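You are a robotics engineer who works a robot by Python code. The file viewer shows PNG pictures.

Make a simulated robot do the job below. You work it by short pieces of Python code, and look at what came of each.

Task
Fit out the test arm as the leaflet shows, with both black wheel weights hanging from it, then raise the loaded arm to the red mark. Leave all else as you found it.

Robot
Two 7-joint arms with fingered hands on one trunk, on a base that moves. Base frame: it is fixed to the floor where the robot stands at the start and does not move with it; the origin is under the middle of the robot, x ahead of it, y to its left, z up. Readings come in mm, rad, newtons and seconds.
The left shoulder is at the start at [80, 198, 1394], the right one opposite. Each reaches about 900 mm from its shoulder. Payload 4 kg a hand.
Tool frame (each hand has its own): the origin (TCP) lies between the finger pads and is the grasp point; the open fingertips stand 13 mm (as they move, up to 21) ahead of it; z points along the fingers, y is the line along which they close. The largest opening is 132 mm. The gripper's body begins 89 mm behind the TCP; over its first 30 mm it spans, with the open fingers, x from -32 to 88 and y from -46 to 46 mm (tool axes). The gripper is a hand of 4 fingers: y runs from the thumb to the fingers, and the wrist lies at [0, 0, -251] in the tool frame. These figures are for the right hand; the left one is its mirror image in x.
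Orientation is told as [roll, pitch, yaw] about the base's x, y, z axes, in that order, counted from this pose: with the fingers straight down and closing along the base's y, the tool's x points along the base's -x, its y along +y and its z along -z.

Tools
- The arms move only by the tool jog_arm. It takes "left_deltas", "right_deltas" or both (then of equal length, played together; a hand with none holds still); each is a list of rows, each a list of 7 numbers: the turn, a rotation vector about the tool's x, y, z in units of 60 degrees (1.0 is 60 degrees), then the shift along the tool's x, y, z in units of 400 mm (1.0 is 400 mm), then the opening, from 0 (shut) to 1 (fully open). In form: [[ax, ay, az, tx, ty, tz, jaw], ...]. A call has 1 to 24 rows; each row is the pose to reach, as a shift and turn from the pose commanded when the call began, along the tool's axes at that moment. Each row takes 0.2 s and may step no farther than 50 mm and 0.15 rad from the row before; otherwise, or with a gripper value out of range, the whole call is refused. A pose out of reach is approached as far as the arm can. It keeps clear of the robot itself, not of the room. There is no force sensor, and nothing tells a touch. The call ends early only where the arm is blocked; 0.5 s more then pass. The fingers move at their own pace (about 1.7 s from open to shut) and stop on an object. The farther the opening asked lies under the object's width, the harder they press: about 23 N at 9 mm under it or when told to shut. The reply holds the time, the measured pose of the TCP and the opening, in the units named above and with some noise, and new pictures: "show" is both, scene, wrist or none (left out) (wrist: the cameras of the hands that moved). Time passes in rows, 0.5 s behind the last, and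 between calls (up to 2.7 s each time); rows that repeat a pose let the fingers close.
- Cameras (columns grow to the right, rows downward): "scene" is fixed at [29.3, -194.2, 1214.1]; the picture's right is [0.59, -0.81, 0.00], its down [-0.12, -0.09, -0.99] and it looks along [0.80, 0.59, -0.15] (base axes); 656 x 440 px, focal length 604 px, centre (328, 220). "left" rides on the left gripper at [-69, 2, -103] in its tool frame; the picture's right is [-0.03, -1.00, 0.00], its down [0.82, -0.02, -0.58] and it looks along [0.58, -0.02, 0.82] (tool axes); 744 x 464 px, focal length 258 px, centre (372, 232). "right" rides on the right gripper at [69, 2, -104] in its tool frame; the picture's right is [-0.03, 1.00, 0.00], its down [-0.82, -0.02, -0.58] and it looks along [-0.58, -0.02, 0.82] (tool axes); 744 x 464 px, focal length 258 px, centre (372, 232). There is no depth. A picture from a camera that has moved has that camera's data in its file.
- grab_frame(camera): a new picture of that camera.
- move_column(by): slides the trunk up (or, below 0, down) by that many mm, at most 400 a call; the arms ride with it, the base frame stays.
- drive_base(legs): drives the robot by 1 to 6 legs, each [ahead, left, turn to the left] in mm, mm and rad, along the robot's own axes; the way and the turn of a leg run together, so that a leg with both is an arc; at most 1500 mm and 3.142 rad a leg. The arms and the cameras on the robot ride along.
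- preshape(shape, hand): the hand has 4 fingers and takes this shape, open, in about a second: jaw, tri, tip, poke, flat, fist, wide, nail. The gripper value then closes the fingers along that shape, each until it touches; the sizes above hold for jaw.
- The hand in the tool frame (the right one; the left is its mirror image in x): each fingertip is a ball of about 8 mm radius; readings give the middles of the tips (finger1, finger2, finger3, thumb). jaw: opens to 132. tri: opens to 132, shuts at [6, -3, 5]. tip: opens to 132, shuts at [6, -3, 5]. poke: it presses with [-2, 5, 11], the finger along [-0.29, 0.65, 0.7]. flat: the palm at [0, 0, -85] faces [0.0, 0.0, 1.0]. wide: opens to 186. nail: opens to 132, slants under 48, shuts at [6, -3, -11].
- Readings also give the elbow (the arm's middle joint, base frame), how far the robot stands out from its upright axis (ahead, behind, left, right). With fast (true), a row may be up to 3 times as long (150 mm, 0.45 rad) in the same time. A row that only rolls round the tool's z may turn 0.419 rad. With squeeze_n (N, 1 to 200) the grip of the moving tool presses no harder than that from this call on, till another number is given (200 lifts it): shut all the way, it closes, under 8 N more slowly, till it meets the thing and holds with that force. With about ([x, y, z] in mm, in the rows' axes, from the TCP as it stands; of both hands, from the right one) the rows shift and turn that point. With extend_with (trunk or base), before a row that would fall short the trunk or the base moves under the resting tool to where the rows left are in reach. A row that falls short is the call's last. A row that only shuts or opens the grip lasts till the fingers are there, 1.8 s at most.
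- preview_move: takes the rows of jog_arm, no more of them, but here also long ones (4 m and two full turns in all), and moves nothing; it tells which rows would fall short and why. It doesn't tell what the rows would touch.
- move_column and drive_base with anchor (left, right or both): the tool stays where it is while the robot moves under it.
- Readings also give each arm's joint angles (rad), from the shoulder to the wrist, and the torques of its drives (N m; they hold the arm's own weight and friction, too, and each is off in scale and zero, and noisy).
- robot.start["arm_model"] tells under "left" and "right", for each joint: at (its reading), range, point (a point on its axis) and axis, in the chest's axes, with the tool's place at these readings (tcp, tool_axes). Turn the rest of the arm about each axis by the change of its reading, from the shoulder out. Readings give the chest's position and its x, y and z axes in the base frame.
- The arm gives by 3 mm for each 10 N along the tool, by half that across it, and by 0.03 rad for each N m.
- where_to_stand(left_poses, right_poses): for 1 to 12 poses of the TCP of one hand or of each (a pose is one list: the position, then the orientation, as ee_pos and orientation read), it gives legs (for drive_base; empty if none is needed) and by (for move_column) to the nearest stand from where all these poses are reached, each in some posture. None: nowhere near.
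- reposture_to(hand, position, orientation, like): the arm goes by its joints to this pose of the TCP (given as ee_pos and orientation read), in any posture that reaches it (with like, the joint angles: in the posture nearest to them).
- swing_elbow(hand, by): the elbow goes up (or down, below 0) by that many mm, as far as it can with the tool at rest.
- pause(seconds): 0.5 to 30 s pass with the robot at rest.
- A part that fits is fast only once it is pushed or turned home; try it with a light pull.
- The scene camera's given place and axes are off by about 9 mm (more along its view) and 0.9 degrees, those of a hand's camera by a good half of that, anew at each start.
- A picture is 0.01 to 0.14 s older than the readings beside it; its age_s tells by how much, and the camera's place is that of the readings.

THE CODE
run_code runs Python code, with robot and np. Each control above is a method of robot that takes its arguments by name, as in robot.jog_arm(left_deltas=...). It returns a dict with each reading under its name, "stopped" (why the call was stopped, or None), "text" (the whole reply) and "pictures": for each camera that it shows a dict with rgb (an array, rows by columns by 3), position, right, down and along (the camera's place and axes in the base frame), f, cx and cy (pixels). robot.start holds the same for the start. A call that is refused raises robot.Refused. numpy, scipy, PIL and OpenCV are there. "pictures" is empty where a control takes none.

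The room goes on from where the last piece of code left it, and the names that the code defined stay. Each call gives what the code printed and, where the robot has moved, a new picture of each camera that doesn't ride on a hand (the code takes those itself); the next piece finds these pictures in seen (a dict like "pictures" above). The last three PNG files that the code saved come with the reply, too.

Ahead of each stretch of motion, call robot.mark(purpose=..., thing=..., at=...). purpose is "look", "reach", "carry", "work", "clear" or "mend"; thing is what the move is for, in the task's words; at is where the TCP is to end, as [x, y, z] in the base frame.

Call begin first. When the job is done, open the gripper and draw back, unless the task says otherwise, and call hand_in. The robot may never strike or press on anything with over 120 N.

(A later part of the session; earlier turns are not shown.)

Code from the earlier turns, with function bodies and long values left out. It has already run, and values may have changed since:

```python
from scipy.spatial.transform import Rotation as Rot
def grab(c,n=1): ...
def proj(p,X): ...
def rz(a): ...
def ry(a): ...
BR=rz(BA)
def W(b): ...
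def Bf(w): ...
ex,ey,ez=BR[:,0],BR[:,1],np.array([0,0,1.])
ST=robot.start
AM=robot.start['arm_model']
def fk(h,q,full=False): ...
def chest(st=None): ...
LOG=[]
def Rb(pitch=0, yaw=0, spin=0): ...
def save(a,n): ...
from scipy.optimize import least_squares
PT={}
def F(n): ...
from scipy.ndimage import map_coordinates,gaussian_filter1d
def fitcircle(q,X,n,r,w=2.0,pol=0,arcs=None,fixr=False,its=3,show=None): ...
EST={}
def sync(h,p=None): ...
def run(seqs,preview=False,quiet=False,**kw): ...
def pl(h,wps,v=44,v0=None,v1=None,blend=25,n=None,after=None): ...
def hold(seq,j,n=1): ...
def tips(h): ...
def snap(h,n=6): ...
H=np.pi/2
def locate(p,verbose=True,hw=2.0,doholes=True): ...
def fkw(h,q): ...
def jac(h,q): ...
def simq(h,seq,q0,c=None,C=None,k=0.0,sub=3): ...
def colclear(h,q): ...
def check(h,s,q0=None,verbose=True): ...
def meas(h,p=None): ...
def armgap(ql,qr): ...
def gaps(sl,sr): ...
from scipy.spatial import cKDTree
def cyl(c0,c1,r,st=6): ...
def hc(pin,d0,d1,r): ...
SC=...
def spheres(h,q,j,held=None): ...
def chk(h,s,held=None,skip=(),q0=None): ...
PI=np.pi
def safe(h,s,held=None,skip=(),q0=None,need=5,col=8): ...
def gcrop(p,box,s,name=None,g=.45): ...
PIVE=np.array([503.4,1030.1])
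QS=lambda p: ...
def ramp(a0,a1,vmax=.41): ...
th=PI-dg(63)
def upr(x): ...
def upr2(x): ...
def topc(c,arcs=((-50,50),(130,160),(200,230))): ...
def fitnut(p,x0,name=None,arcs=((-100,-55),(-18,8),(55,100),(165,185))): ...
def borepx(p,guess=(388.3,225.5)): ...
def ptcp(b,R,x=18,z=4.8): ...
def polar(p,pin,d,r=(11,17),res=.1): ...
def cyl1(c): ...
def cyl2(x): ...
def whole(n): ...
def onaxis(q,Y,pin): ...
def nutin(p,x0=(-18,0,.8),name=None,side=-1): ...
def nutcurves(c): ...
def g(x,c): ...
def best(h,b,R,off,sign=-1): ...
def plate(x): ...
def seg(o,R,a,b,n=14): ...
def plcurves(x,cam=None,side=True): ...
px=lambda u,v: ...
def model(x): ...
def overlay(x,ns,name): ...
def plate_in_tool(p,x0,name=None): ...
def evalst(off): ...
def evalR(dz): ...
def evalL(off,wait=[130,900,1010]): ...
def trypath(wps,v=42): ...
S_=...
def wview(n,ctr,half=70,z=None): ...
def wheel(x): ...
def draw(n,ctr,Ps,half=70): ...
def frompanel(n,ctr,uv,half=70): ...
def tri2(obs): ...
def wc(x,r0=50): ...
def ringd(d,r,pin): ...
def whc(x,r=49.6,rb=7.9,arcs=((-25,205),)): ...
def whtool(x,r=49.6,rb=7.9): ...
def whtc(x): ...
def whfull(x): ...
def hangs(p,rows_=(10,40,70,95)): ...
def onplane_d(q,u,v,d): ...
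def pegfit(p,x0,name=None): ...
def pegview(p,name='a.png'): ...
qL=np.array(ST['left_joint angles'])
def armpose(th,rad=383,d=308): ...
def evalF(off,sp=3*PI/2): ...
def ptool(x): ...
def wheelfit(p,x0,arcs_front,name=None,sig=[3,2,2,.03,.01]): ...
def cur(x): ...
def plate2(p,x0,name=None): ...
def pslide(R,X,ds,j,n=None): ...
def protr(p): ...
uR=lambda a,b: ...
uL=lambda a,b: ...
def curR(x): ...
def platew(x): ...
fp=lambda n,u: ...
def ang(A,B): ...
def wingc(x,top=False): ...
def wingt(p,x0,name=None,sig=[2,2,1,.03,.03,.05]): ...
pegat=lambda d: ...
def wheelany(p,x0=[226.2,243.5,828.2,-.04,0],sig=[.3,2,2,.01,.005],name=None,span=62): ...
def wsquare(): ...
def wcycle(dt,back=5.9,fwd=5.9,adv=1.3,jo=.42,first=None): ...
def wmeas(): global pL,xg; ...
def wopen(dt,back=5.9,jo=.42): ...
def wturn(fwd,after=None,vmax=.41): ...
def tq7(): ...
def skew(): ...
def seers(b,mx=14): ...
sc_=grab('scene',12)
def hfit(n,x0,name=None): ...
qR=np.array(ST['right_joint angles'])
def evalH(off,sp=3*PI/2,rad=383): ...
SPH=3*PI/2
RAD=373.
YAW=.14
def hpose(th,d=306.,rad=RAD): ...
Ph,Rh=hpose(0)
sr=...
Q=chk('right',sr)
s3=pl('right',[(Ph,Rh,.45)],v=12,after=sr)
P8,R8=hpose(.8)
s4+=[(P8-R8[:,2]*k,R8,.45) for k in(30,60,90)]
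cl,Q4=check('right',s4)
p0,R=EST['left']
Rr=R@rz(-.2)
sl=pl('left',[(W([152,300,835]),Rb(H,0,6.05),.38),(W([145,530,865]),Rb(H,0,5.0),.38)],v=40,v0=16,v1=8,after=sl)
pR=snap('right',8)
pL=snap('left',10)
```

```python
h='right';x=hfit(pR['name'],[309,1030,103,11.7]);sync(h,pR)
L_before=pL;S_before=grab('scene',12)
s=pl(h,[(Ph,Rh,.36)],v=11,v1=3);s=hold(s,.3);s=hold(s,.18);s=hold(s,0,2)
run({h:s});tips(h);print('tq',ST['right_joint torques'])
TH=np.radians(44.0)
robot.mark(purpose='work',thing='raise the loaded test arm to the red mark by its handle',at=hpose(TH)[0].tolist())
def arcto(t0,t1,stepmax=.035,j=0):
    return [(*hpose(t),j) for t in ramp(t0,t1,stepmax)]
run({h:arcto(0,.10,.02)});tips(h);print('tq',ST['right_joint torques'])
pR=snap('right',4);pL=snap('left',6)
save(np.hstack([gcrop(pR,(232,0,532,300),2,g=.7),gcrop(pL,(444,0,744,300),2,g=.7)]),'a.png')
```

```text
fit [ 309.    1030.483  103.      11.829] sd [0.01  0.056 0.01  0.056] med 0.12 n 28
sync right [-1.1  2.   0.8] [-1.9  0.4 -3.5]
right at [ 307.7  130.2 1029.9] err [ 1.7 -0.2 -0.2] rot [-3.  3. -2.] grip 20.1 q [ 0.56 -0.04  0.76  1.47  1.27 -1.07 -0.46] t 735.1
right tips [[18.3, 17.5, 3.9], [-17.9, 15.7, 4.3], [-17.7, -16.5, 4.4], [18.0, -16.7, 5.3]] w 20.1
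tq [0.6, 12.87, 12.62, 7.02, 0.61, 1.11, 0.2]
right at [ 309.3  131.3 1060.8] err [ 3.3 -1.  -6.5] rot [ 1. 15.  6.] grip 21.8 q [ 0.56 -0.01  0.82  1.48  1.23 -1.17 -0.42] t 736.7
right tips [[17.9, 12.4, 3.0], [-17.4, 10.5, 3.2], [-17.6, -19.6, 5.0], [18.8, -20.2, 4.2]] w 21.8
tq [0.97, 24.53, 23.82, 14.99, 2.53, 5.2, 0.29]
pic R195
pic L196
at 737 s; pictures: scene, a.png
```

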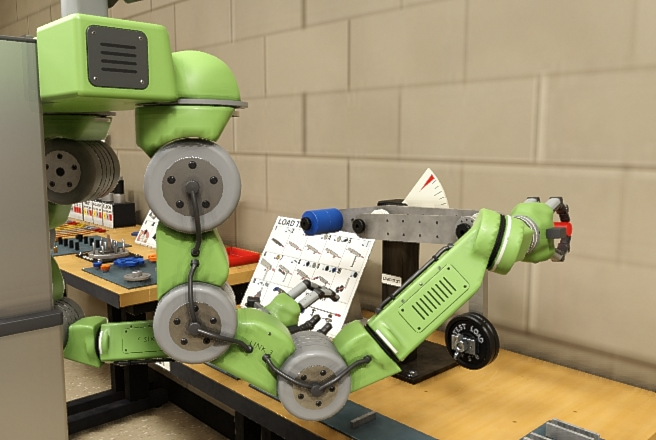

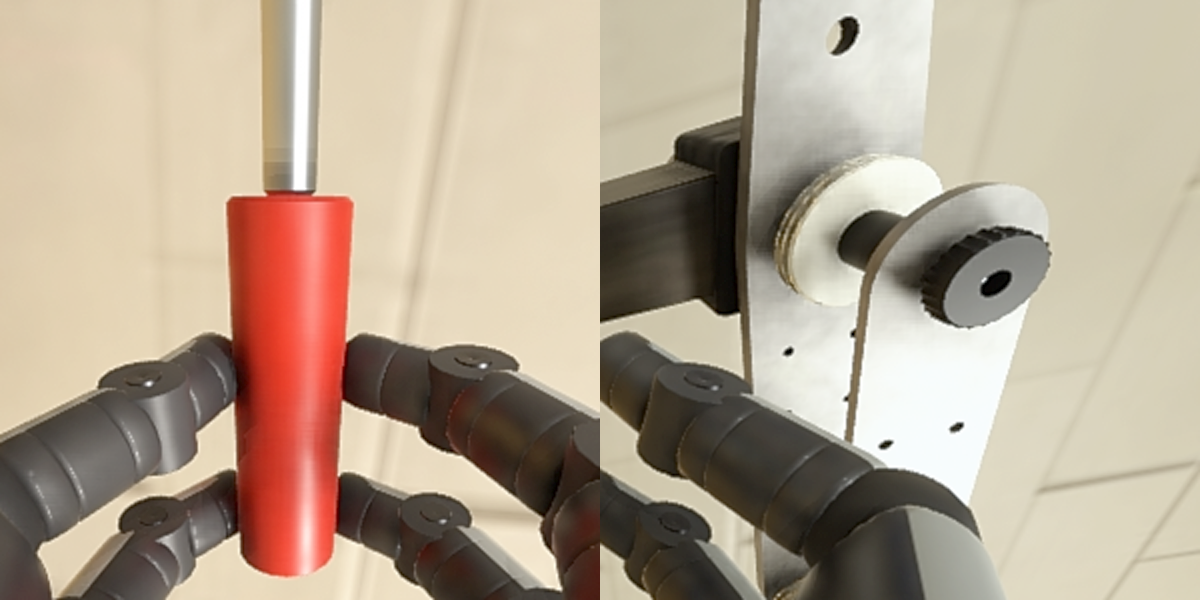

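```python
run({h:arcto(.10,.715,.04)});tips(h);print('tq',ST['right_joint torques'])
q0=F(L_before['name'])
def armpt(d,a,b,th):  # a: along the arm toward the tip, b: up
    return W([d,PIVE[0]-a*np.cos(th)+b*np.sin(th),PIVE[1]+a*np.sin(th)+b*np.cos(th)])
print({k:(Bf(PT[k])-[0,*PIVE]).round(1).tolist() for k in PT if k.startswith('hbig') or (k[0]=='f' and k[1:].replace('_','').isalnum() and len(k)<5)})
pL=snap('left',10);sc_=grab('scene',10)
save(gcrop(pL,(344,0,744,400),2.6,g=.7),'a.png');save(gcrop(sc_,(250,0,620,330),3,g=.8),'b.png')
```

```text
STOPPED: stopped in row 17 (right hand): the arm was blocked; the commanded pose is now the measured one
clock: 741.5
left_ee_pos: [986.7, 517.6, 863.9]
left_orientation: [-1.562, -0.294, 1.388]
left_grip_width: 50.8
left_shape: tri
left_fingertips: [[-18.1, 32.0, 5.5], [17.5, 32.5, 4.9], [18.5, -33.3, 5.6], [-19.2, -33.5, 4.9]]
left_joint angles: [-0.819, -0.791, 0.887, 1.576, -1.216, -0.976, -1.74]
left_joint torques: [-0.06, 2.59, 11.65, 10.55, -1.17, -0.09, 0.02]
left_elbow: [570.7, 829.4, 872.1]
right_ee_pos: [1100.3, 151.5, 1226.1]
right_orientation: [1.407, -0.643, -1.537]
right_grip_width: 19.8
right_shape: jaw
right_fingertips: [[18.1, 4.9, 0.5], [-18.2, -3.0, -3.5], [-18.0, -15.0, 3.4], [18.8, -20.2, 4.2]]
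right_joint angles: [0.393, 0.302, 1.077, 1.36, 1.009, -1.606, -0.379]
right_joint torques: [-7.0, 29.21, 27.53, 16.49, 4.87, 5.88, 0.12]
right_elbow: [714.0, 258.5, 996.3]
right joints allow a turn about the tool's z of: [3.491, -2.793]
trunk travel left (down, up): [-563.0, 277.0]
robot x, y, heading: [488.0, 592.2, -0.193]
stands out: [702.0, 275.0, 365.0, 406.0]
chest position: [497.6, 586.7, 1153.9]
chest axes: [[0.9813, -0.1921, -0.0075], [0.1922, 0.9813, 0.0056], [0.0063, -0.0069, 1.0]]
stopped in row 17 (right hand): the arm was blocked; the commanded pose is now the measured one
Traceback (most recent call last):
  File "code305", line 1, in <module>
    run({h:arcto(.10,.715,.04)});tips(h);print('tq',ST['right_joint torques'])
    ~~~^^^^^^^^^^^^^^^^^^^^^^^^^
  File "code23", line 25, in run
    print(r['text']); raise RuntimeError('stopped: '+str(r['stopped']))
                      ^^^^^^^^^^^^^^^^^^^^^^^^^^^^^^^^^^^^^^^^^^^^^^^^^
RuntimeError: stopped: stopped in row 17 (right hand): the arm was blocked; the commanded pose is now the measured one
at 742 s; pictures: scene
```

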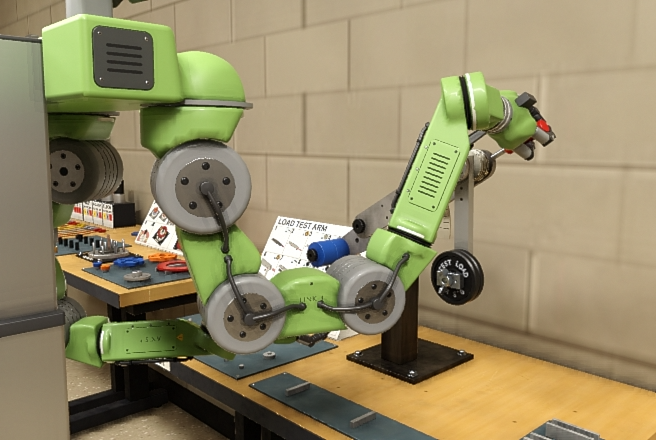

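```python
pR=snap('right',6);pL=snap('left',8);sc_=grab('scene',10)
m=meas('right');b=Bf(m[0]);print('TCP',b.round(1),'rad',np.hypot(b[1]-PIVE[0],b[2]-PIVE[1]).round(1),'th',np.degrees(np.arctan2(b[2]-PIVE[1],PIVE[0]-b[1])).round(2))
print('R',(BR.T@m[1]).round(3));tips('right');print(ST['right_joint torques'],ST['clock'])
print('rot vs 0.715',(BR.T@Rot.from_matrix(m[1]@hpose(.715)[1].T).as_rotvec()).round(3))
save(gcrop(pR,(172,0,572,400),2.5,g=.7),'a.png');save(gcrop(pL,(0,0,744,464),1.8,g=.7),'b.png');save(gcrop(sc_,(280,50,600,340),3.5,g=.8),'c.png')
```

```text
pic R197
pic L198
TCP [ 323.5  186.  1225.6] rad 372.8 th 31.63
R [[-0.165  0.036  0.986]
 [ 0.783  0.612  0.109]
 [-0.599  0.79  -0.13 ]]
right tips [[18.1, 4.9, 0.5], [-18.2, -3.0, -3.5], [-18.0, -15.0, 3.4], [18.8, -20.2, 4.2]] w 19.8
[-7.0, 29.21, 27.53, 16.49, 4.87, 5.88, 0.12] 741.5
rot vs 0.715 [ 0.056  0.045 -0.002]
at 742 s; pictures: a.png, b.png, c.png
```

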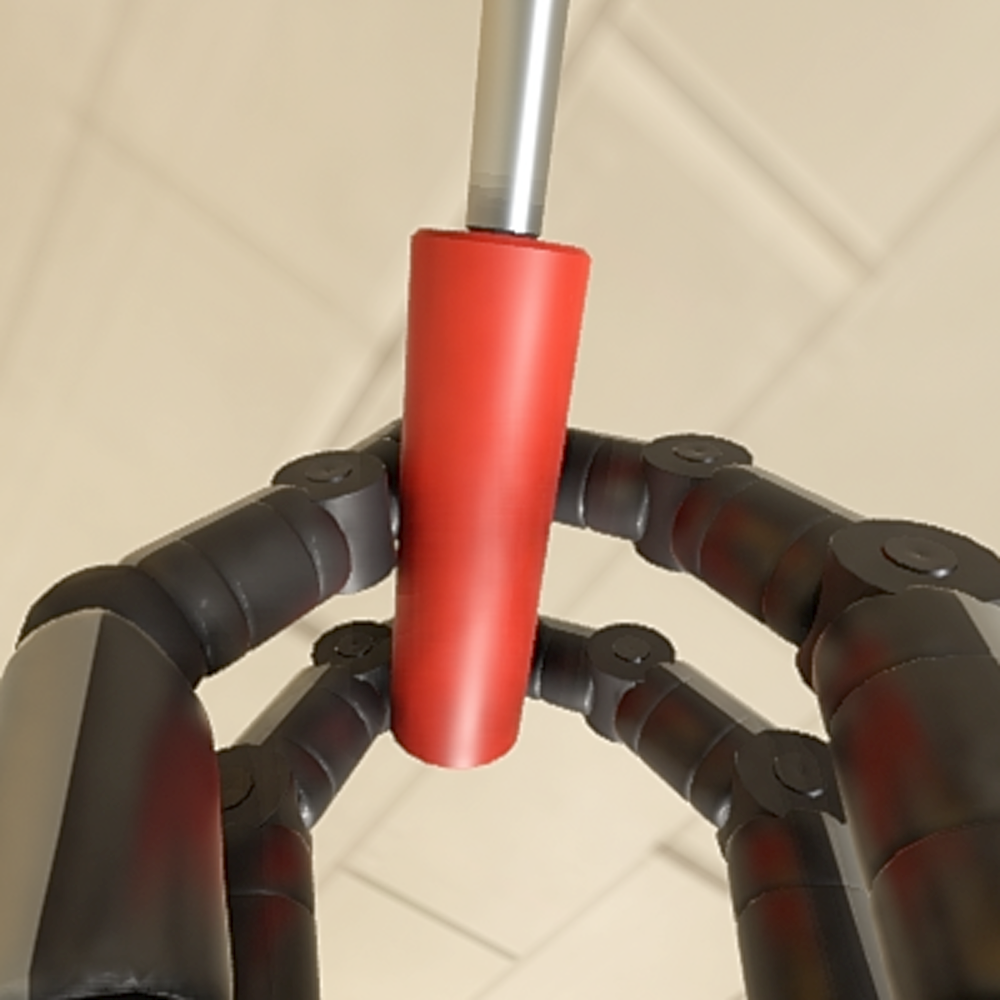

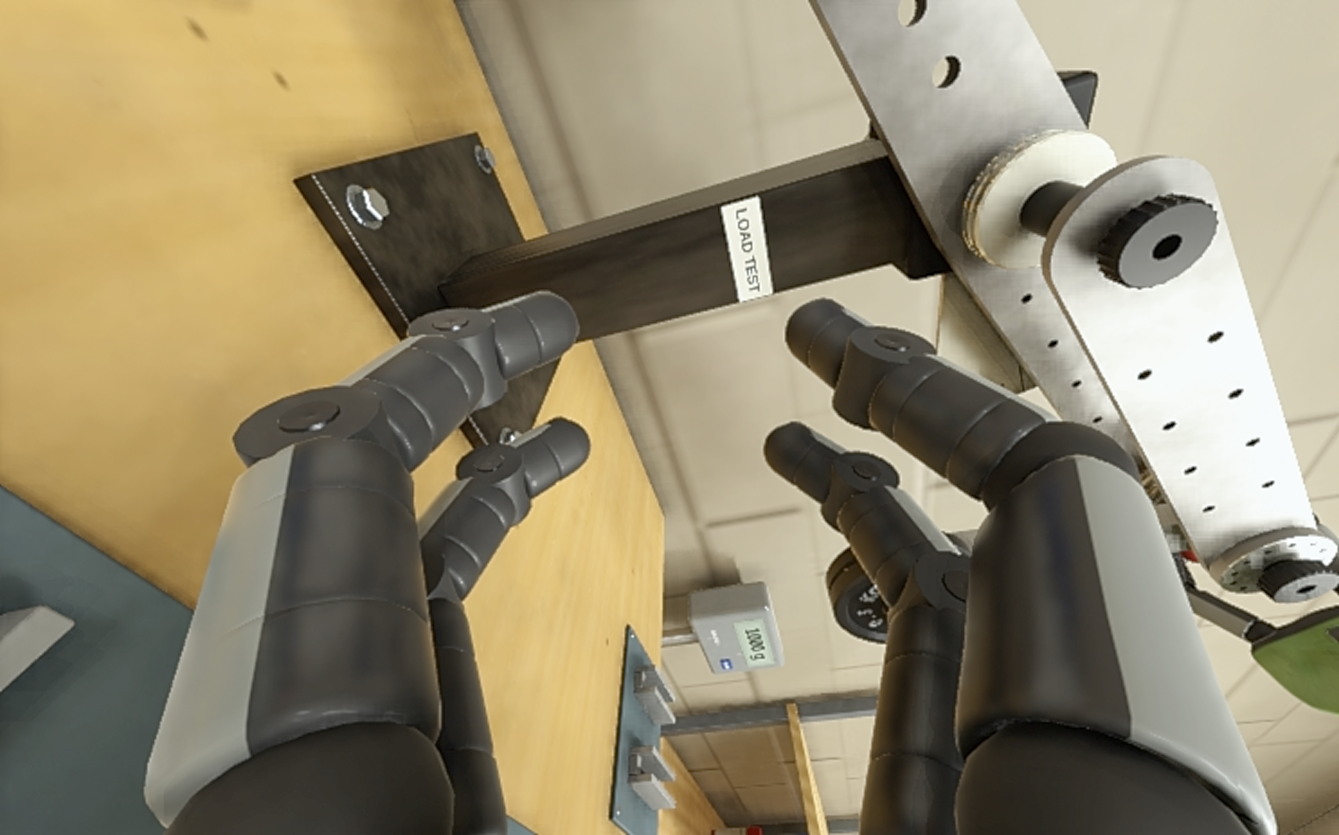

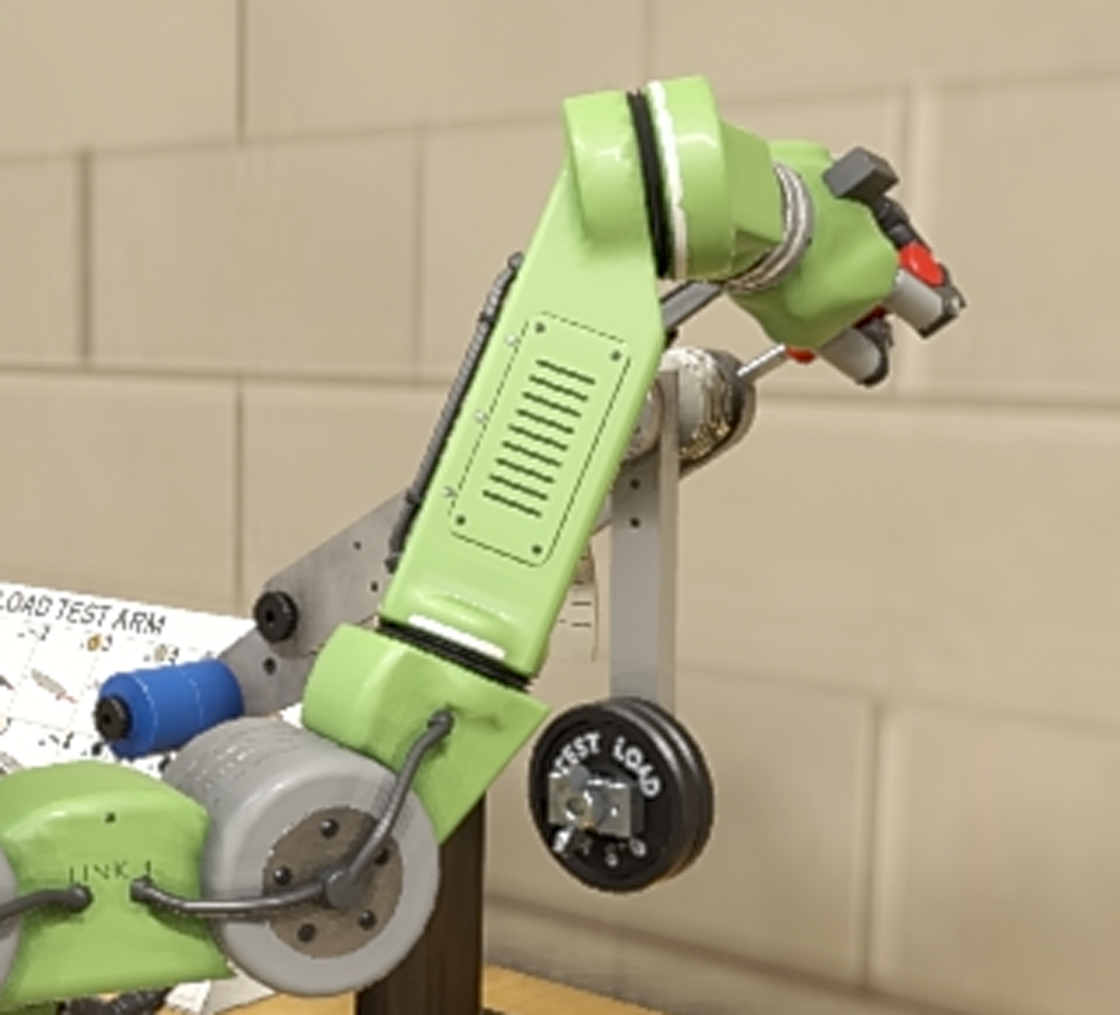

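```python
print(LOG[-1]['text'][:200])
def greg(h,q):
    t,R,pts,axs=fk(h,np.array(q),True);gz=np.array([0,0,1.]);rows_=[]
    # link frames by successive rotation
    at=np.array(AM[h]['at']);Rs=[];Rc=np.eye(3)
    for i in range(7):
        Rc=Rot.from_rotvec(axs[i]*(q[i]-at[i])).as_matrix()@Rc;Rs.append(Rc)
    Y=np.zeros((7,28))
    for j in range(7):
        for k in range(j,7):
            Y[j,4*k]=axs[j]@np.cross((pts[k]-pts[j])/1000,gz)
            for a in range(3): Y[j,4*k+1+a]=axs[j]@np.cross(Rs[k][:,a],gz)
    return Y
D_=[(np.array(r['right_joint angles']),np.array(r['right_joint torques'])) for r in LOG if 'right_joint torques' in r]
Ys=np.array([greg('right',q) for q,_ in D_]);Ts=np.array([t for _,t in D_])
coef=[]
for j in range(7):
    X=np.c_[Ys[:,j,:],np.ones(len(Ys))];y=Ts[:,j];w=np.ones(len(y))
    for it in range(12):
        b=np.linalg.solve((X.T*w)@X+1e-3*np.eye(29),(X.T*w)@y);e=y-X@b;sd=1.5*np.median(abs(e))+1e-3;w=1/(1+(e/sd/2)**2)
    coef.append((b,sd))
print('sd',[round(c[1],2) for c in coef])
def force(q,tq):
    q=np.array(q);Y=greg('right',q);g_=np.array([np.r_[Y[j],1]@coef[j][0] for j in range(7)]);e=np.array(tq)-g_
    t,Rq,J=jac('right',q);w=1/np.array([c[1]+.1 for c in coef]);c_,C_=chest()
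    Fm=np.linalg.lstsq(np.vstack([J.T*w[:,None],np.diag([0,0,0,2,2,2.])]),np.r_[e*w,np.zeros(6)],rcond=None)[0]
    print('residual',e.round(1),'force by hand (d,s,z)',(BR.T@C_@Fm[:3]).round(1),'moment',(BR.T@C_@Fm[3:]).round(2));return BR.T@C_@Fm[:3]
for r in LOG[-3:]: force(r['right_joint angles'],r['right_joint torques'])
force(ST['right_joint angles'],ST['right_joint torques'])
def armangle(p,th0,show=None):
    q=F(p['name']);out=[]
    for (d,a,b,r_) in HOLEP:
        u0=proj(q,armpt(d,a,b,th0))
        if not(8<u0[0]<736 and 8<u0[1]<456): continue
        Y,rr,e=fitcircle(q,armpt(d,a,b,th0),ex,r_,w=2,its=4,pol=1,fixr=True);B=Bf(Y);th=np.arctan2(B[2]-PIVE[1],PIVE[0]-B[1])-np.arctan2(b,a);th=(th+PI)%(2*PI)-PI
        out.append((round(a),round(b),round(np.degrees(th),2),round(np.hypot(B[2]-PIVE[1],PIVE[0]-B[1])-np.hypot(a,b),1),round(e,2)))
    return out
print({k:(Bf(PT[k])-[0,*PIVE]).round(1).tolist() for k in PT if k.startswith('hbig') or (k[0]=='f' and len(k)<5)})
```

```text
clock: 741.5
left_ee_pos: [986.7, 517.6, 863.9]
left_orientation: [-1.562, -0.294, 1.388]
left_grip_width: 50.8
left_shape: tri
left_fingertips: [[-18.1, 32.0, 5.5], [17.5, 32.5, 4.9], [18.5, -33.3, 5
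sd [np.float64(0.18), np.float64(0.42), np.float64(0.26), np.float64(0.22), np.float64(0.05), np.float64(0.05), np.float64(0.03)]
residual [ 0.8 -0.2 -0.2 -0.1 -0.   0.  -0. ] force by hand (d,s,z) [-1.5 -1.1 -0.4] moment [ 0.02 -0.08  0.15]
residual [ 1.2 11.2 11.   8.3  1.9  4.   0.1] force by hand (d,s,z) [-0.4 -1.7 19.1] moment [ 0.03  0.11 -0.2 ]
residual [-6.8 14.7 16.3 12.7  4.7  4.7 -0.1] force by hand (d,s,z) [-15.7  14.9  22. ] moment [-0.17  0.31 -0.17]
residual [-6.8 14.7 16.3 12.7  4.7  4.7 -0.1] force by hand (d,s,z) [-15.7  14.9  22. ] moment [-0.17  0.31 -0.17]
{'hbig1': [303.0, 68.4, 2.5], 'hbig2': [303.7, 99.9, 0.3], 'f0t': [227.9, -190.4, 12.2], 'f1t': [228.1, -150.4, 12.2], 'f2t': [228.3, -110.4, 12.2], 'f2u': [228.3, -110.3, -13.8], 'f3t': [228.4, -70.3, 12.2], 'f3u': [228.5, -70.3, -13.9], 'f0u': [228.0, -190.5, -13.8], 'f1u': [228.1, -150.4, -13.8]}
at 742 s; pictures: none, as the robot has not moved
```

```python
HOLEP=[(303.2,-68.4,2.5,5),(303.2,-99.9,0.3,5),(228.3,70.3,12.2,2.2),(228.3,70.3,-13.9,2.2),(228.3,110.4,12.2,2.2),(228.3,110.4,-13.8,2.2),(228.3,150.4,12.2,2.2),(228.3,150.4,-13.8,2.2),(228.3,190.4,12.2,2.2),(228.3,190.4,-13.8,2.2)]
def armangle(p,lo=-3,hi=52):
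    q=F(p['name']);G=q['rgb'].astype(float).mean(2);best_=[]
    ths=np.radians(np.arange(lo,hi,.05));t=np.linspace(0,2*PI,8,endpoint=False)
    for th in ths:
        sc=0
        for d,a,b,r_ in HOLEP[2:]:
            P_=np.array([armpt(d,a,b,th)]+[armpt(d,a+4.2*np.cos(x),b+4.2*np.sin(x),th) for x in t]);u=proj(q,P_)
            if u.min()<2 or u[:,0].max()>741 or u[:,1].max()>461: continue
            v=map_coordinates(G,[u[:,1],u[:,0]],order=1);sc+=max(0,v[1:].min()-v[0])
        best_.append(sc)
    best_=gaussian_filter1d(np.array(best_),2);i=best_.argmax();return round(float(np.degrees(ths[i])),2),round(float(best_[i]))
for p_ in (L_before,L196,L198): print(p_['name'],armangle(p_))
th=np.radians(armangle(L198)[0]);qR=np.array(ST['right_joint angles']);qL=np.array(ST['left_joint angles'])
def rotSC(P_,th):
    a=PIVE[0]-P_[:,1];b=P_[:,2]-PIVE[1];return np.c_[P_[:,0],PIVE[0]-a*np.cos(th)+b*np.sin(th),PIVE[1]+a*np.sin(th)+b*np.cos(th)]
def SCat(th):
    out=dict(SC);sh=Bf(armpt(0,260,0,th))-Bf(armpt(0,260,0,0))
    for k in('tipPin','tailPin','arm','handle','bushT','fplate','discOn','blueOn','nutT','nutTip'): out[k]=rotSC(SC[k],th)
    for k in('hangerOn','wOn','plateOn','wingOn'): out[k]=SC[k]+sh
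    return out
def near(h_,q_,j,th,lim=45):
    S_=spheres(h_,q_,j);P_=Bf(np.array([a[0] for a in S_]));r_=np.array([a[1] for a in S_]);o={}
    for k,v in SCat(th).items():
        d=cKDTree(v).query(P_)[0]-r_
        if d.min()<lim: o[k]=(round(d.min()),S_[d.argmin()][2])
    return o
print('right',near('right',qR,.1,th));print('left',near('left',qL,.38,th));print('col',colclear('right',qR),'gap',armgap(qL,qR))
S_=SCat(th);print({k:round(cKDTree(S_['leaflet']).query(S_[k])[0].min()) for k in('arm','blueOn')},{k:round(cKDTree(S_['post']).query(S_[k])[0].min()) for k in('wOn','hangerOn')})
```

```text
Traceback (most recent call last):
  File "code308", line 13, in <module>
    for p_ in (L_before,L196,L198): print(p_['name'],armangle(p_))
                                                     ~~~~~~~~^^^^
  File "code308", line 8, in armangle
    P_=np.array([armpt(d,a,b,th)]+[armpt(d,a+4.2*np.cos(x),b+4.2*np.sin(x),th) for x in t]);u=proj(q,P_)
                 ^^^^^
NameError: name 'armpt' is not defined
at 742 s; pictures: none, as the robot has not moved
```

```python
def armpt(d,a,b,th): return W([d,PIVE[0]-a*np.cos(th)+b*np.sin(th),PIVE[1]+a*np.sin(th)+b*np.cos(th)])
def armangle(p,lo=-3,hi=52):
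    q=F(p['name']);G=q['rgb'].astype(float).mean(2);ths=np.radians(np.arange(lo,hi,.05));t=np.linspace(0,2*PI,8,endpoint=False);sc=np.zeros(len(ths))
    for d,a,b,r_ in HOLEP[2:]:
        aa=np.r_[a,a+4.2*np.cos(t)][None];bb=np.r_[b,b+4.2*np.sin(t)][None];T_=ths[:,None]
        B=np.stack([np.full((len(ths),9),d),PIVE[0]-aa*np.cos(T_)+bb*np.sin(T_),PIVE[1]+aa*np.sin(T_)+bb*np.cos(T_)],-1)
        X=W([0,0,0])+B[...,:1]*ex+B[...,1:2]*ey+B[...,2:]*ez;u=proj(q,X);v=map_coordinates(G,[u[...,1],u[...,0]],order=1,mode='nearest')
        sc+=np.clip(v[:,1:].min(1)-v[:,0],0,None)
    sc=gaussian_filter1d(sc,2);i=sc.argmax();return round(float(np.degrees(ths[i])),2),round(float(sc[i]))
for p_ in (L_before,L196,L198): print(p_['name'],armangle(p_))
th=np.radians(armangle(L198)[0]);qR=np.array(ST['right_joint angles']);qL=np.array(ST['left_joint angles'])
def rotSC(P_,th):
    a=PIVE[0]-P_[:,1];b=P_[:,2]-PIVE[1];return np.c_[P_[:,0],PIVE[0]-a*np.cos(th)+b*np.sin(th),PIVE[1]+a*np.sin(th)+b*np.cos(th)]
def SCat(th):
    out=dict(SC);sh=Bf(armpt(0,260,0,th))-Bf(armpt(0,260,0,0))
    for k in('tipPin','tailPin','arm','handle','bushT','fplate','discOn','blueOn','nutT','nutTip'): out[k]=rotSC(SC[k],th)
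    for k in('hangerOn','wOn','plateOn','wingOn'): out[k]=SC[k]+sh
    return out
def near(h_,q_,j,th,lim=45):
    S_=spheres(h_,q_,j);P_=Bf(np.array([a[0] for a in S_]));r_=np.array([a[1] for a in S_]);o={}
    for k,v in SCat(th).items():
        d=cKDTree(v).query(P_)[0]-r_
        if d.min()<lim: o[k]=(round(d.min()),S_[d.argmin()][2])
    return o
print('right',near('right',qR,.1,th));print('left',near('left',qL,.38,th));print('col',colclear('right',qR),'gap',armgap(qL,qR))
S_=SCat(th);print({k:round(cKDTree(S_['leaflet']).query(S_[k])[0].min()) for k in('arm','blueOn')},{k:round(cKDTree(S_['post']).query(S_[k])[0].min()) for k in('wOn','hangerOn')})
t,R=meas('right');print('handle in tool',(R.T@(armpt(309,373,0,th)-t)).round(1))
save(gcrop(L198,(600,230,744,420),6,g=.7),'a.png')
```

```text
L194 (0.5, 346)
L196 (5.65, 447)
L198 (30.0, 1755)
right {'tipPin': (36, 'cam'), 'handle': (-7, 'finger'), 'hangerOn': (42, 'cam'), 'bushT': (41, 'cam'), 'fplate': (25, 'cam'), 'discOn': (19, 'cam'), 'nutTip': (26, 'cam')}
left {}
col 156.34165294358047 gap 294.926407917252
{'arm': 154, 'blueOn': 165} {'wOn': 164, 'hangerOn': 189}
handle in tool [  3.4 -11.  -13.7]
at 742 s; pictures: a.png
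```

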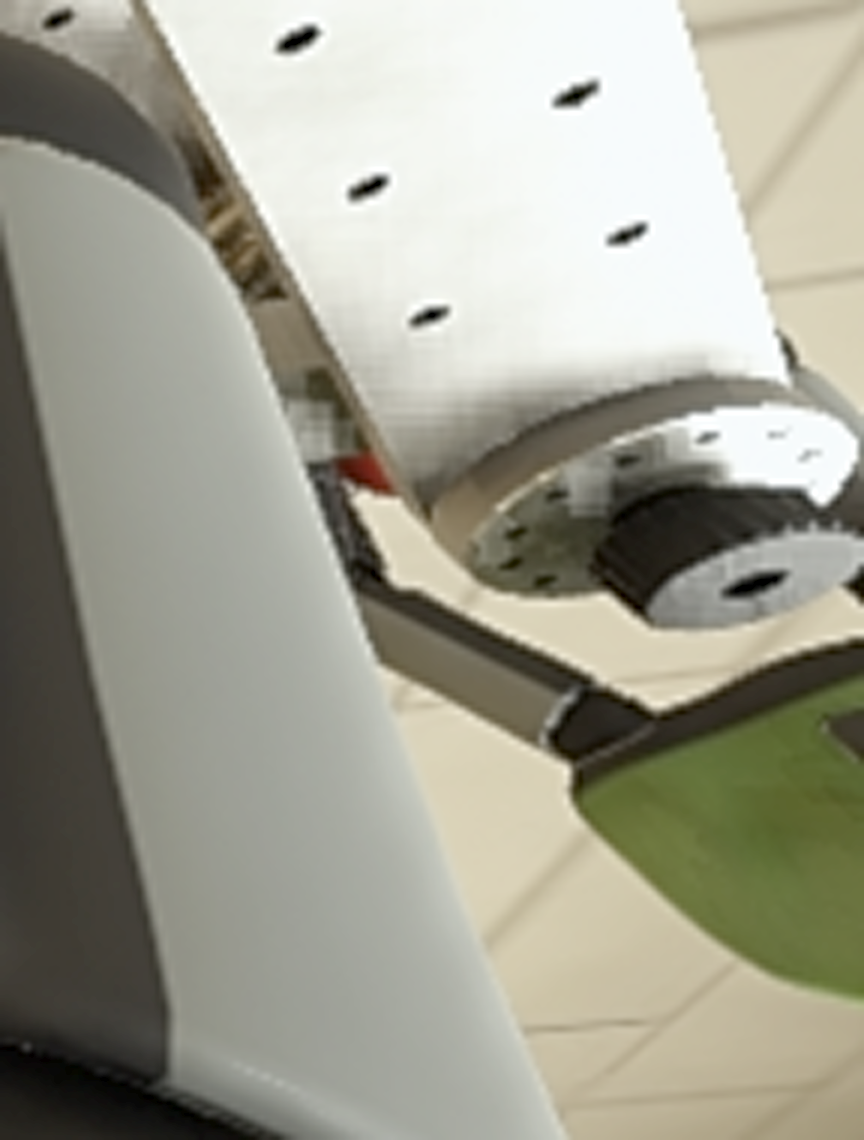

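```python
import inspect
pL=snap('left');pR=snap('right');pS=grab('scene',4)
print(armangle(pL))
from PIL import Image
Image.fromarray(np.clip(pL['rgb'],0,255).astype(np.uint8)).resize((1488,928),Image.LANCZOS).save('a.png')
Image.fromarray(np.clip(pR['rgb'],0,255).astype(np.uint8)).resize((1488,928),Image.LANCZOS).save('b.png')
Image.fromarray(np.clip(pS['rgb'],0,255).astype(np.uint8)).resize((1312,880),Image.LANCZOS).save('c.png')
print({k:v for k,v in ST.items() if k.startswith('right') or k=='clock'})
print(LOG[-1]['text'])
```

```text
pic L199
pic R200
(30.0, 1742)
{'clock': 741.5, 'right_ee_pos': [1100.3, 151.5, 1226.1], 'right_orientation': [1.407, -0.643, -1.537], 'right_grip_width': 19.8, 'right_shape': 'jaw', 'right_fingertips': [[18.1, 4.9, 0.5], [-18.2, -3.0, -3.5], [-18.0, -15.0, 3.4], [18.8, -20.2, 4.2]], 'right_joint angles': [0.393, 0.302, 1.077, 1.36, 1.009, -1.606, -0.379], 'right_joint torques': [-7.0, 29.21, 27.53, 16.49, 4.87, 5.88, 0.12], 'right_elbow': [714.0, 258.5, 996.3], "right joints allow a turn about the tool's z of": [3.491, -2.793]}
clock: 741.5
left_ee_pos: [986.7, 517.6, 863.9]
left_orientation: [-1.562, -0.294, 1.388]
left_grip_width: 50.8
left_shape: tri
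left_fingertips: [[-18.1, 32.0, 5.5], [17.5, 32.5, 4.9], [18.5, -33.3, 5.6], [-19.2, -33.5, 4.9]]
left_joint angles: [-0.819, -0.791, 0.887, 1.576, -1.216, -0.976, -1.74]
left_joint torques: [-0.06, 2.59, 11.65, 10.55, -1.17, -0.09, 0.02]
left_elbow: [570.7, 829.4, 872.1]
right_ee_pos: [1100.3, 151.5, 1226.1]
right_orientation: [1.407, -0.643, -1.537]
right_grip_width: 19.8
right_shape: jaw
right_fingertips: [[18.1, 4.9, 0.5], [-18.2, -3.0, -3.5], [-18.0, -15.0, 3.4], [18.8, -20.2, 4.2]]
right_joint angles: [0.393, 0.302, 1.077, 1.36, 1.009, -1.606, -0.379]
right_joint torques: [-7.0, 29.21, 27.53, 16.49, 4.87, 5.88, 0.12]
right_elbow: [714.0, 258.5, 996.3]
right joints allow a turn about the tool's z of: [3.491, -2.793]
trunk travel left (down, up): [-563.0, 277.0]
robot x, y, heading: [488.0, 592.2, -0.193]
stands out: [702.0, 275.0, 365.0, 406.0]
chest position: [497.6, 586.7, 1153.9]
chest axes: [[0.9813, -0.1921, -0.0075], [0.1922, 0.9813, 0.0056], [0.0063, -0.0069, 1.0]]
stopped in row 17 (right hand): the arm was blocked; the commanded pose is now the measured one
at 742 s; pictures: a.png, b.png, c.png
```

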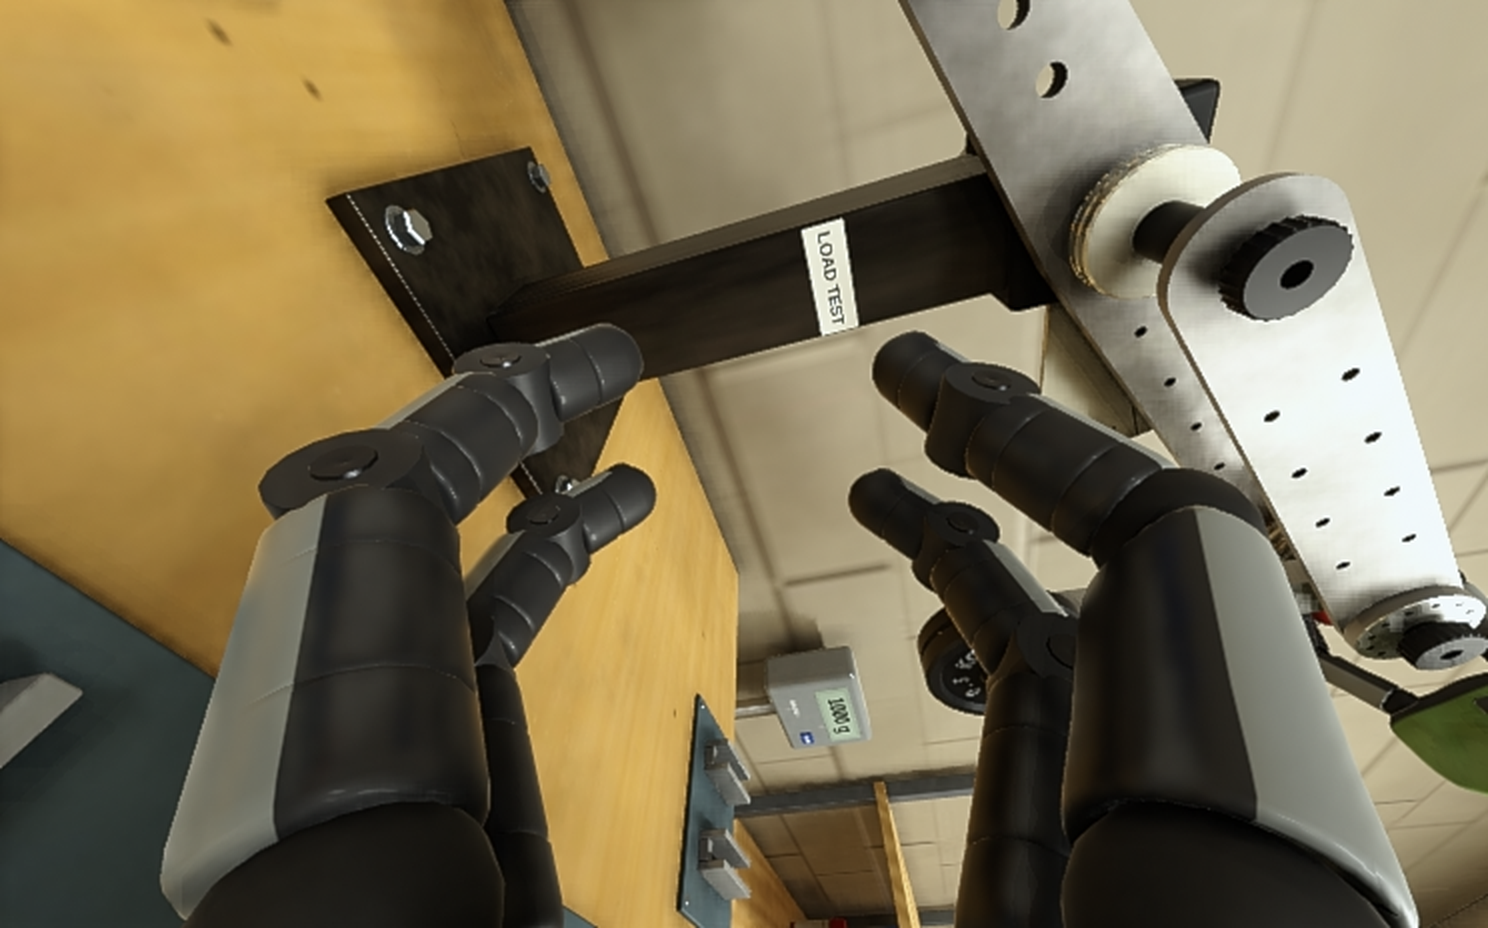

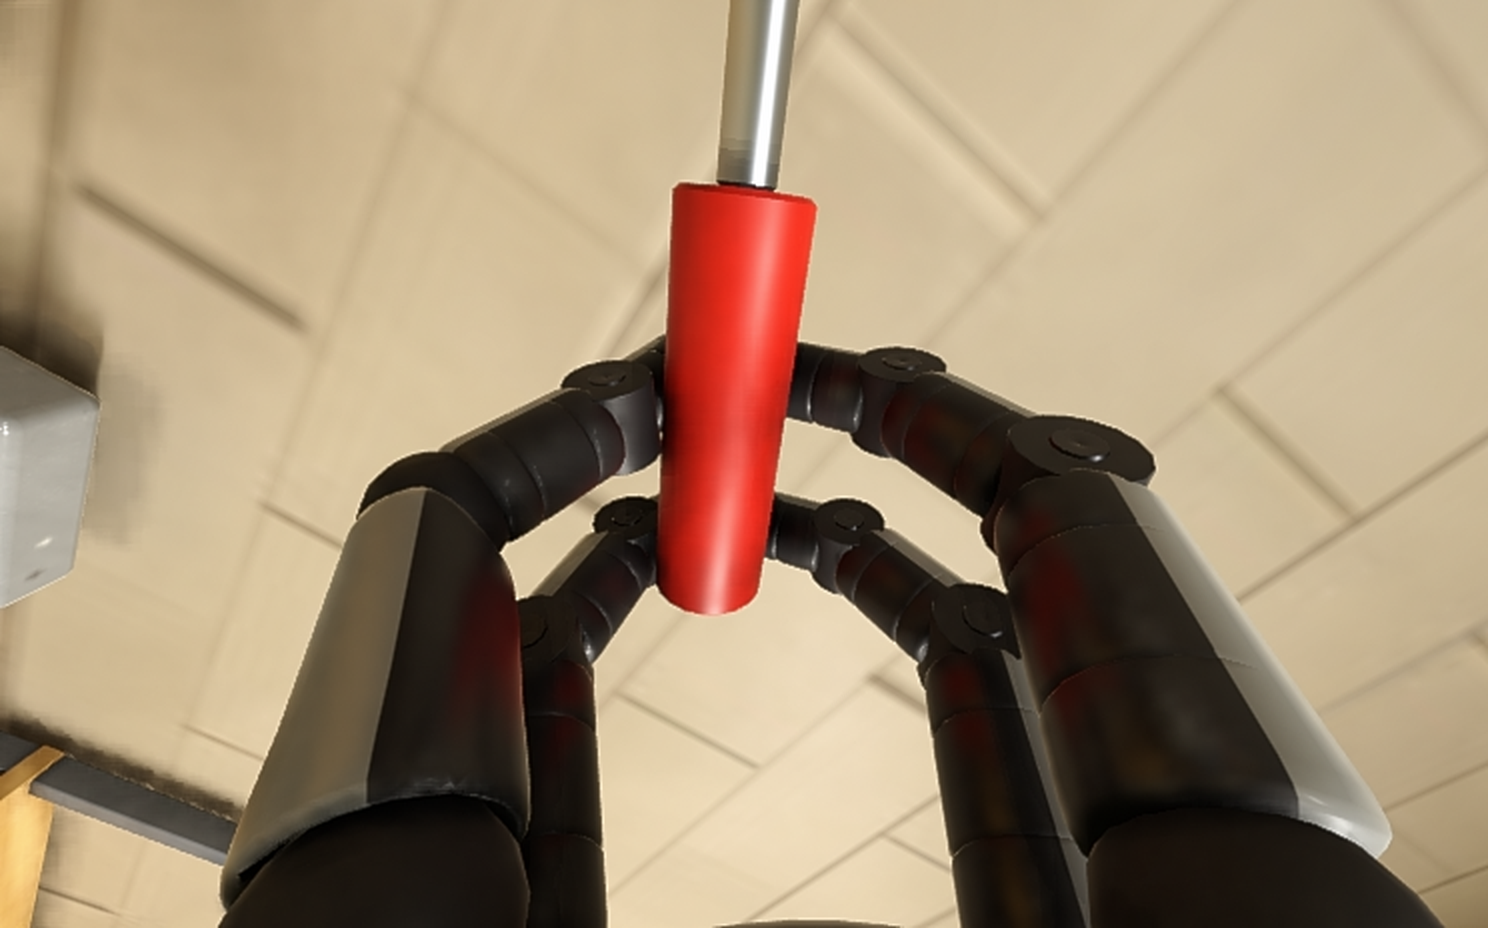

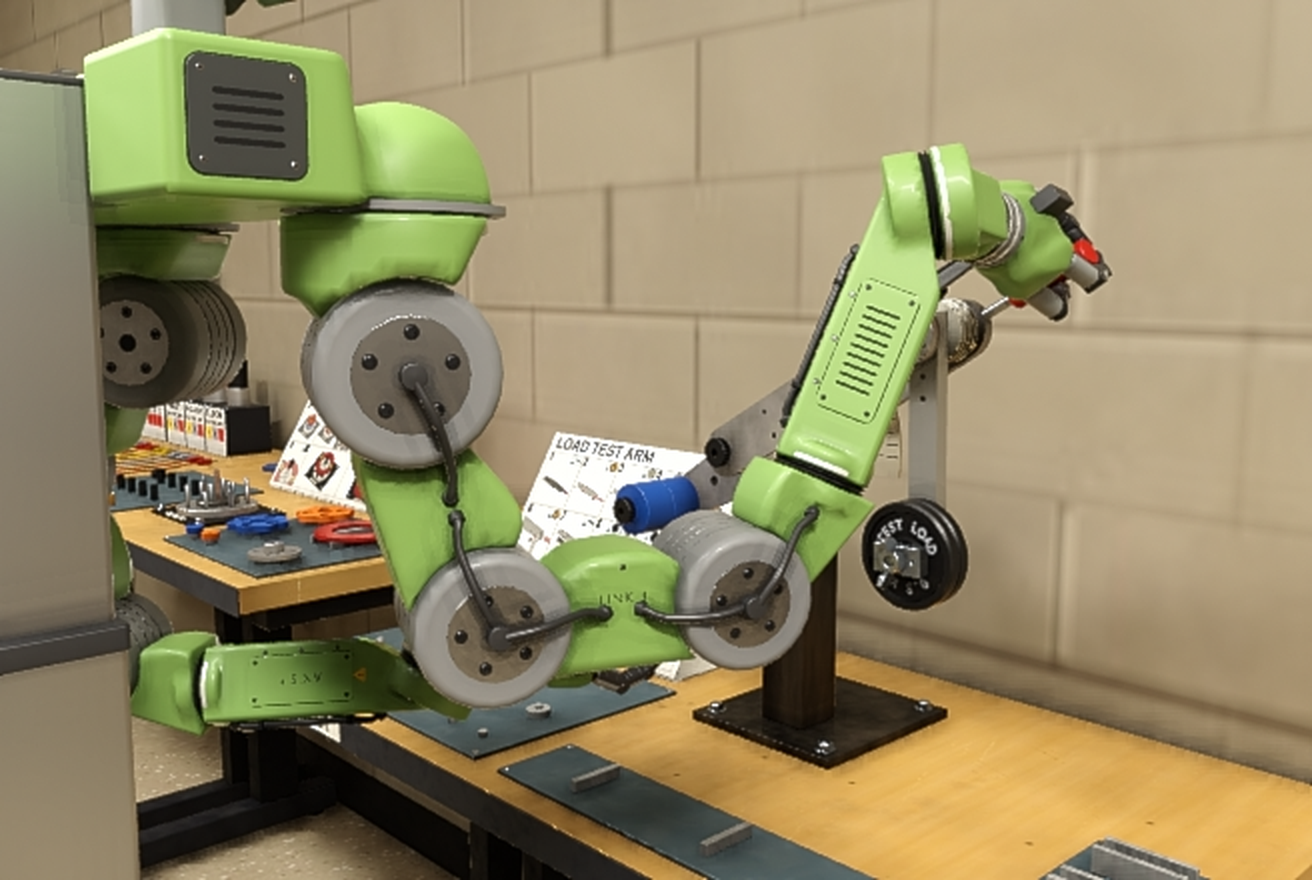

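```python
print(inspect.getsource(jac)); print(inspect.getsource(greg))
q=np.array(ST['right_joint angles'])
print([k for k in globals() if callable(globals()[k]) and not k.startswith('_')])
T=np.array([r['right_joint torques'] for r in LOG if 'right_joint torques' in r]);TL=np.array([r['left_joint torques'] for r in LOG if 'left_joint torques' in r])
print(T.max(0),T.min(0),TL.max(0),TL.min(0))
for r in LOG[-4:]: print(r['clock'],r['right_joint angles'],r['right_joint torques'])
print(robot.start['arm_model']['right'])
```

```text
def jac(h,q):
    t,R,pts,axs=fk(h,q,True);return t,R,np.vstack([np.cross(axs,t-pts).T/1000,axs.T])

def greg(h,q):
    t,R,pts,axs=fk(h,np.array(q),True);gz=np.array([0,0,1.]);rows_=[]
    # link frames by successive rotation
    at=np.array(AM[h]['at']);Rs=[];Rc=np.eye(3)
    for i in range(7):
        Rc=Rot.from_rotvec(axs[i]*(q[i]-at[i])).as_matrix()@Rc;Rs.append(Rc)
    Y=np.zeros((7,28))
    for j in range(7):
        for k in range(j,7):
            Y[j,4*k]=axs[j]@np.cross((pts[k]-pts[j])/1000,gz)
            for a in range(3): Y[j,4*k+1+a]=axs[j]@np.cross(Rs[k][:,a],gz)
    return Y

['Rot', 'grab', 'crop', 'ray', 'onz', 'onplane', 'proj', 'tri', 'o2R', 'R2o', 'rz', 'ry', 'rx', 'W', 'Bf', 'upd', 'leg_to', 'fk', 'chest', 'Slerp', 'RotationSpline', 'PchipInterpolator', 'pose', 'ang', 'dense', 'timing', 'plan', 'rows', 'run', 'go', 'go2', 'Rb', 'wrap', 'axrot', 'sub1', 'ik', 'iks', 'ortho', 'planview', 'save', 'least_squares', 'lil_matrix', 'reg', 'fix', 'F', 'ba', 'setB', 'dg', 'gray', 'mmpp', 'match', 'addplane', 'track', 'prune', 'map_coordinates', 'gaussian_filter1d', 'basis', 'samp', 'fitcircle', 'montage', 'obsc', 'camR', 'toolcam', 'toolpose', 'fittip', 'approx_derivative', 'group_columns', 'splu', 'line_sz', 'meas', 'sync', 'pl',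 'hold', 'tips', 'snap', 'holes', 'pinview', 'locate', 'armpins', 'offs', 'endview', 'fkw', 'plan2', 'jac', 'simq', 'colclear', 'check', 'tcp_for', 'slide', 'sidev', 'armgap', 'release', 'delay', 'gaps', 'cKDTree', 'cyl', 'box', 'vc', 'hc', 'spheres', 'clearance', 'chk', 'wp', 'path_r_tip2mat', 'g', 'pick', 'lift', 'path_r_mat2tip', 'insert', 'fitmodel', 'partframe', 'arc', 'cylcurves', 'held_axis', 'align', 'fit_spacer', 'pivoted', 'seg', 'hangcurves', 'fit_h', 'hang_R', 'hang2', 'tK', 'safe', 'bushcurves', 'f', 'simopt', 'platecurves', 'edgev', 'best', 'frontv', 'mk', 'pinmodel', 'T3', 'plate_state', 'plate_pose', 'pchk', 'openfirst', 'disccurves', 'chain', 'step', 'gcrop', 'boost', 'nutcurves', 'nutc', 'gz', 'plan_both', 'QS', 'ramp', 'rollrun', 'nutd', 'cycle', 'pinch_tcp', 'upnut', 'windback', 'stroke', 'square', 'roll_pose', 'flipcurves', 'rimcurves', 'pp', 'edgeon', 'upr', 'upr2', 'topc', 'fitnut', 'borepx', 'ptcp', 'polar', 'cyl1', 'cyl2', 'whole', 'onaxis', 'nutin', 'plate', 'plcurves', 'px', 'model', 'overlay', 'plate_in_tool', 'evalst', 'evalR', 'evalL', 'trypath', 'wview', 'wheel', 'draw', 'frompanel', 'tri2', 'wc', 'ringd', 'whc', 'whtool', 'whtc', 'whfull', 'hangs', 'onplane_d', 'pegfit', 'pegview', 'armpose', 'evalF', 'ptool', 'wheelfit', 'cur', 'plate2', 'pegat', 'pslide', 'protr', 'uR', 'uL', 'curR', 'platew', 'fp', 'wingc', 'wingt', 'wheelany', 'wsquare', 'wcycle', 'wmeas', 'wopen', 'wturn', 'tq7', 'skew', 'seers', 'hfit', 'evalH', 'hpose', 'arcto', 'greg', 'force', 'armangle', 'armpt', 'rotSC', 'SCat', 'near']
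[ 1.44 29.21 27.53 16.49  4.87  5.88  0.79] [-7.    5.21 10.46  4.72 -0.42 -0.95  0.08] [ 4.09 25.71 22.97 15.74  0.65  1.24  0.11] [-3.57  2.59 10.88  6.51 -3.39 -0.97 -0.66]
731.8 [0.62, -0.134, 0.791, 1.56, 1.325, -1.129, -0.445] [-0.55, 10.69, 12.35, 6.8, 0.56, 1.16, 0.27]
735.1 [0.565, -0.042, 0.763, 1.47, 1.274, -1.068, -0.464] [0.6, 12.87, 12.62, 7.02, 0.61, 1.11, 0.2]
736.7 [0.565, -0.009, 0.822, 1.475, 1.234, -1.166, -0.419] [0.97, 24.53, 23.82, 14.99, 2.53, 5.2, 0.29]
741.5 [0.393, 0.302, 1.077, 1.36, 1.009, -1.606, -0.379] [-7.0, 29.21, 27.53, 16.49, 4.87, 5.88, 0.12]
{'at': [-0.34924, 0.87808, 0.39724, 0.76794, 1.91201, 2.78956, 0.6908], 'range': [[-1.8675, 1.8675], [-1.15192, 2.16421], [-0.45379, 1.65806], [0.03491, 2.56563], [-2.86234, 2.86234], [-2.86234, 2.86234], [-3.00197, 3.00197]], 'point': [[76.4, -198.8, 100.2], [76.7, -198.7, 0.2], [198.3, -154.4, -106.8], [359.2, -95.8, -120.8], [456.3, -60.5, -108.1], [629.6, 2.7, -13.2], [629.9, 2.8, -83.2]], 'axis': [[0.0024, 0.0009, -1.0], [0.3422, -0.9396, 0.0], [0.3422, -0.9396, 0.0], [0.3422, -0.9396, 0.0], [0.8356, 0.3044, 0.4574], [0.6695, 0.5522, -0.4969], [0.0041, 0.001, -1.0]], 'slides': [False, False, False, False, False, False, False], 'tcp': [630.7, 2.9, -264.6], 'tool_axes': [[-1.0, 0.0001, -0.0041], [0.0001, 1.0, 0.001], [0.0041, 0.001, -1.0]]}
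at 742 s; pictures: none, as the robot has not moved
```

```python
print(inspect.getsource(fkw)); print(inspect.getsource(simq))
print(coef[5], [round(c[1],2) for c in coef])
q=np.array(ST['right_joint angles'])
t,R=fkw('right',q); print(Bf(t), Bf(meas('right')[0]))
for j in range(7):
    def res(x):
        qq=q.copy();qq[j]+=x[0];t,R=fkw('right',qq);p_,R_=hpose(x[1])
        return np.r_[t-p_,300*Rot.from_matrix(R@R_.T).as_rotvec()]
    s=least_squares(res,[0,.65]);print(j+1,s.x.round(3),np.degrees(s.x[1]).round(1),s.fun.round(1))
```

```text
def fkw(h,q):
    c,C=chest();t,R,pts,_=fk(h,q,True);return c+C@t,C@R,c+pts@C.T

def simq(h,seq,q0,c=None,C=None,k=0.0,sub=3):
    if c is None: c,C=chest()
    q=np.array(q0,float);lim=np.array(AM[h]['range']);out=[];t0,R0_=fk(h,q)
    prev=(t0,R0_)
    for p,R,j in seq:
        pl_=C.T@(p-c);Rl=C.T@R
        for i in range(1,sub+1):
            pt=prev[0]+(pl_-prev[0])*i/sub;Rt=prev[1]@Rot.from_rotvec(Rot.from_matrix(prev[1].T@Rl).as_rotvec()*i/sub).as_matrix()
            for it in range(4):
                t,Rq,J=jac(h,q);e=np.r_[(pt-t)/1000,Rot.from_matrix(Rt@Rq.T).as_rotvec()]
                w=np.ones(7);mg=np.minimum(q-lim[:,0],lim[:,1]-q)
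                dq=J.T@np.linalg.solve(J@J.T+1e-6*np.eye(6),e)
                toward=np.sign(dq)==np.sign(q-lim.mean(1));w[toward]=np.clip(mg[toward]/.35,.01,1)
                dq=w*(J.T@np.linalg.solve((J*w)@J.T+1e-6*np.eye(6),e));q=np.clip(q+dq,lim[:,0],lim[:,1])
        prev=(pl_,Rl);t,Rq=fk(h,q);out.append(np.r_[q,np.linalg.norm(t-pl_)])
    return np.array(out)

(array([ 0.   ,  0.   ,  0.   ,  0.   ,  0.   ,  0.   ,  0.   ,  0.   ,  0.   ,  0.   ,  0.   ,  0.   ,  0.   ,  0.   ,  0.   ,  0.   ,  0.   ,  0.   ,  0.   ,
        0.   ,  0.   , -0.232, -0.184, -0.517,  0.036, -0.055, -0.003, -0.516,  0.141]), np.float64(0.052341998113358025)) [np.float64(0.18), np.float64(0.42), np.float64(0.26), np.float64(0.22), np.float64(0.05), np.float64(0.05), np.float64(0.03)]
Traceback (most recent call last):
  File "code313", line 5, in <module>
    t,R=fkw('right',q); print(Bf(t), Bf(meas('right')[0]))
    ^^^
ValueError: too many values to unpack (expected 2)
at 742 s; pictures: none, as the robot has not moved
```

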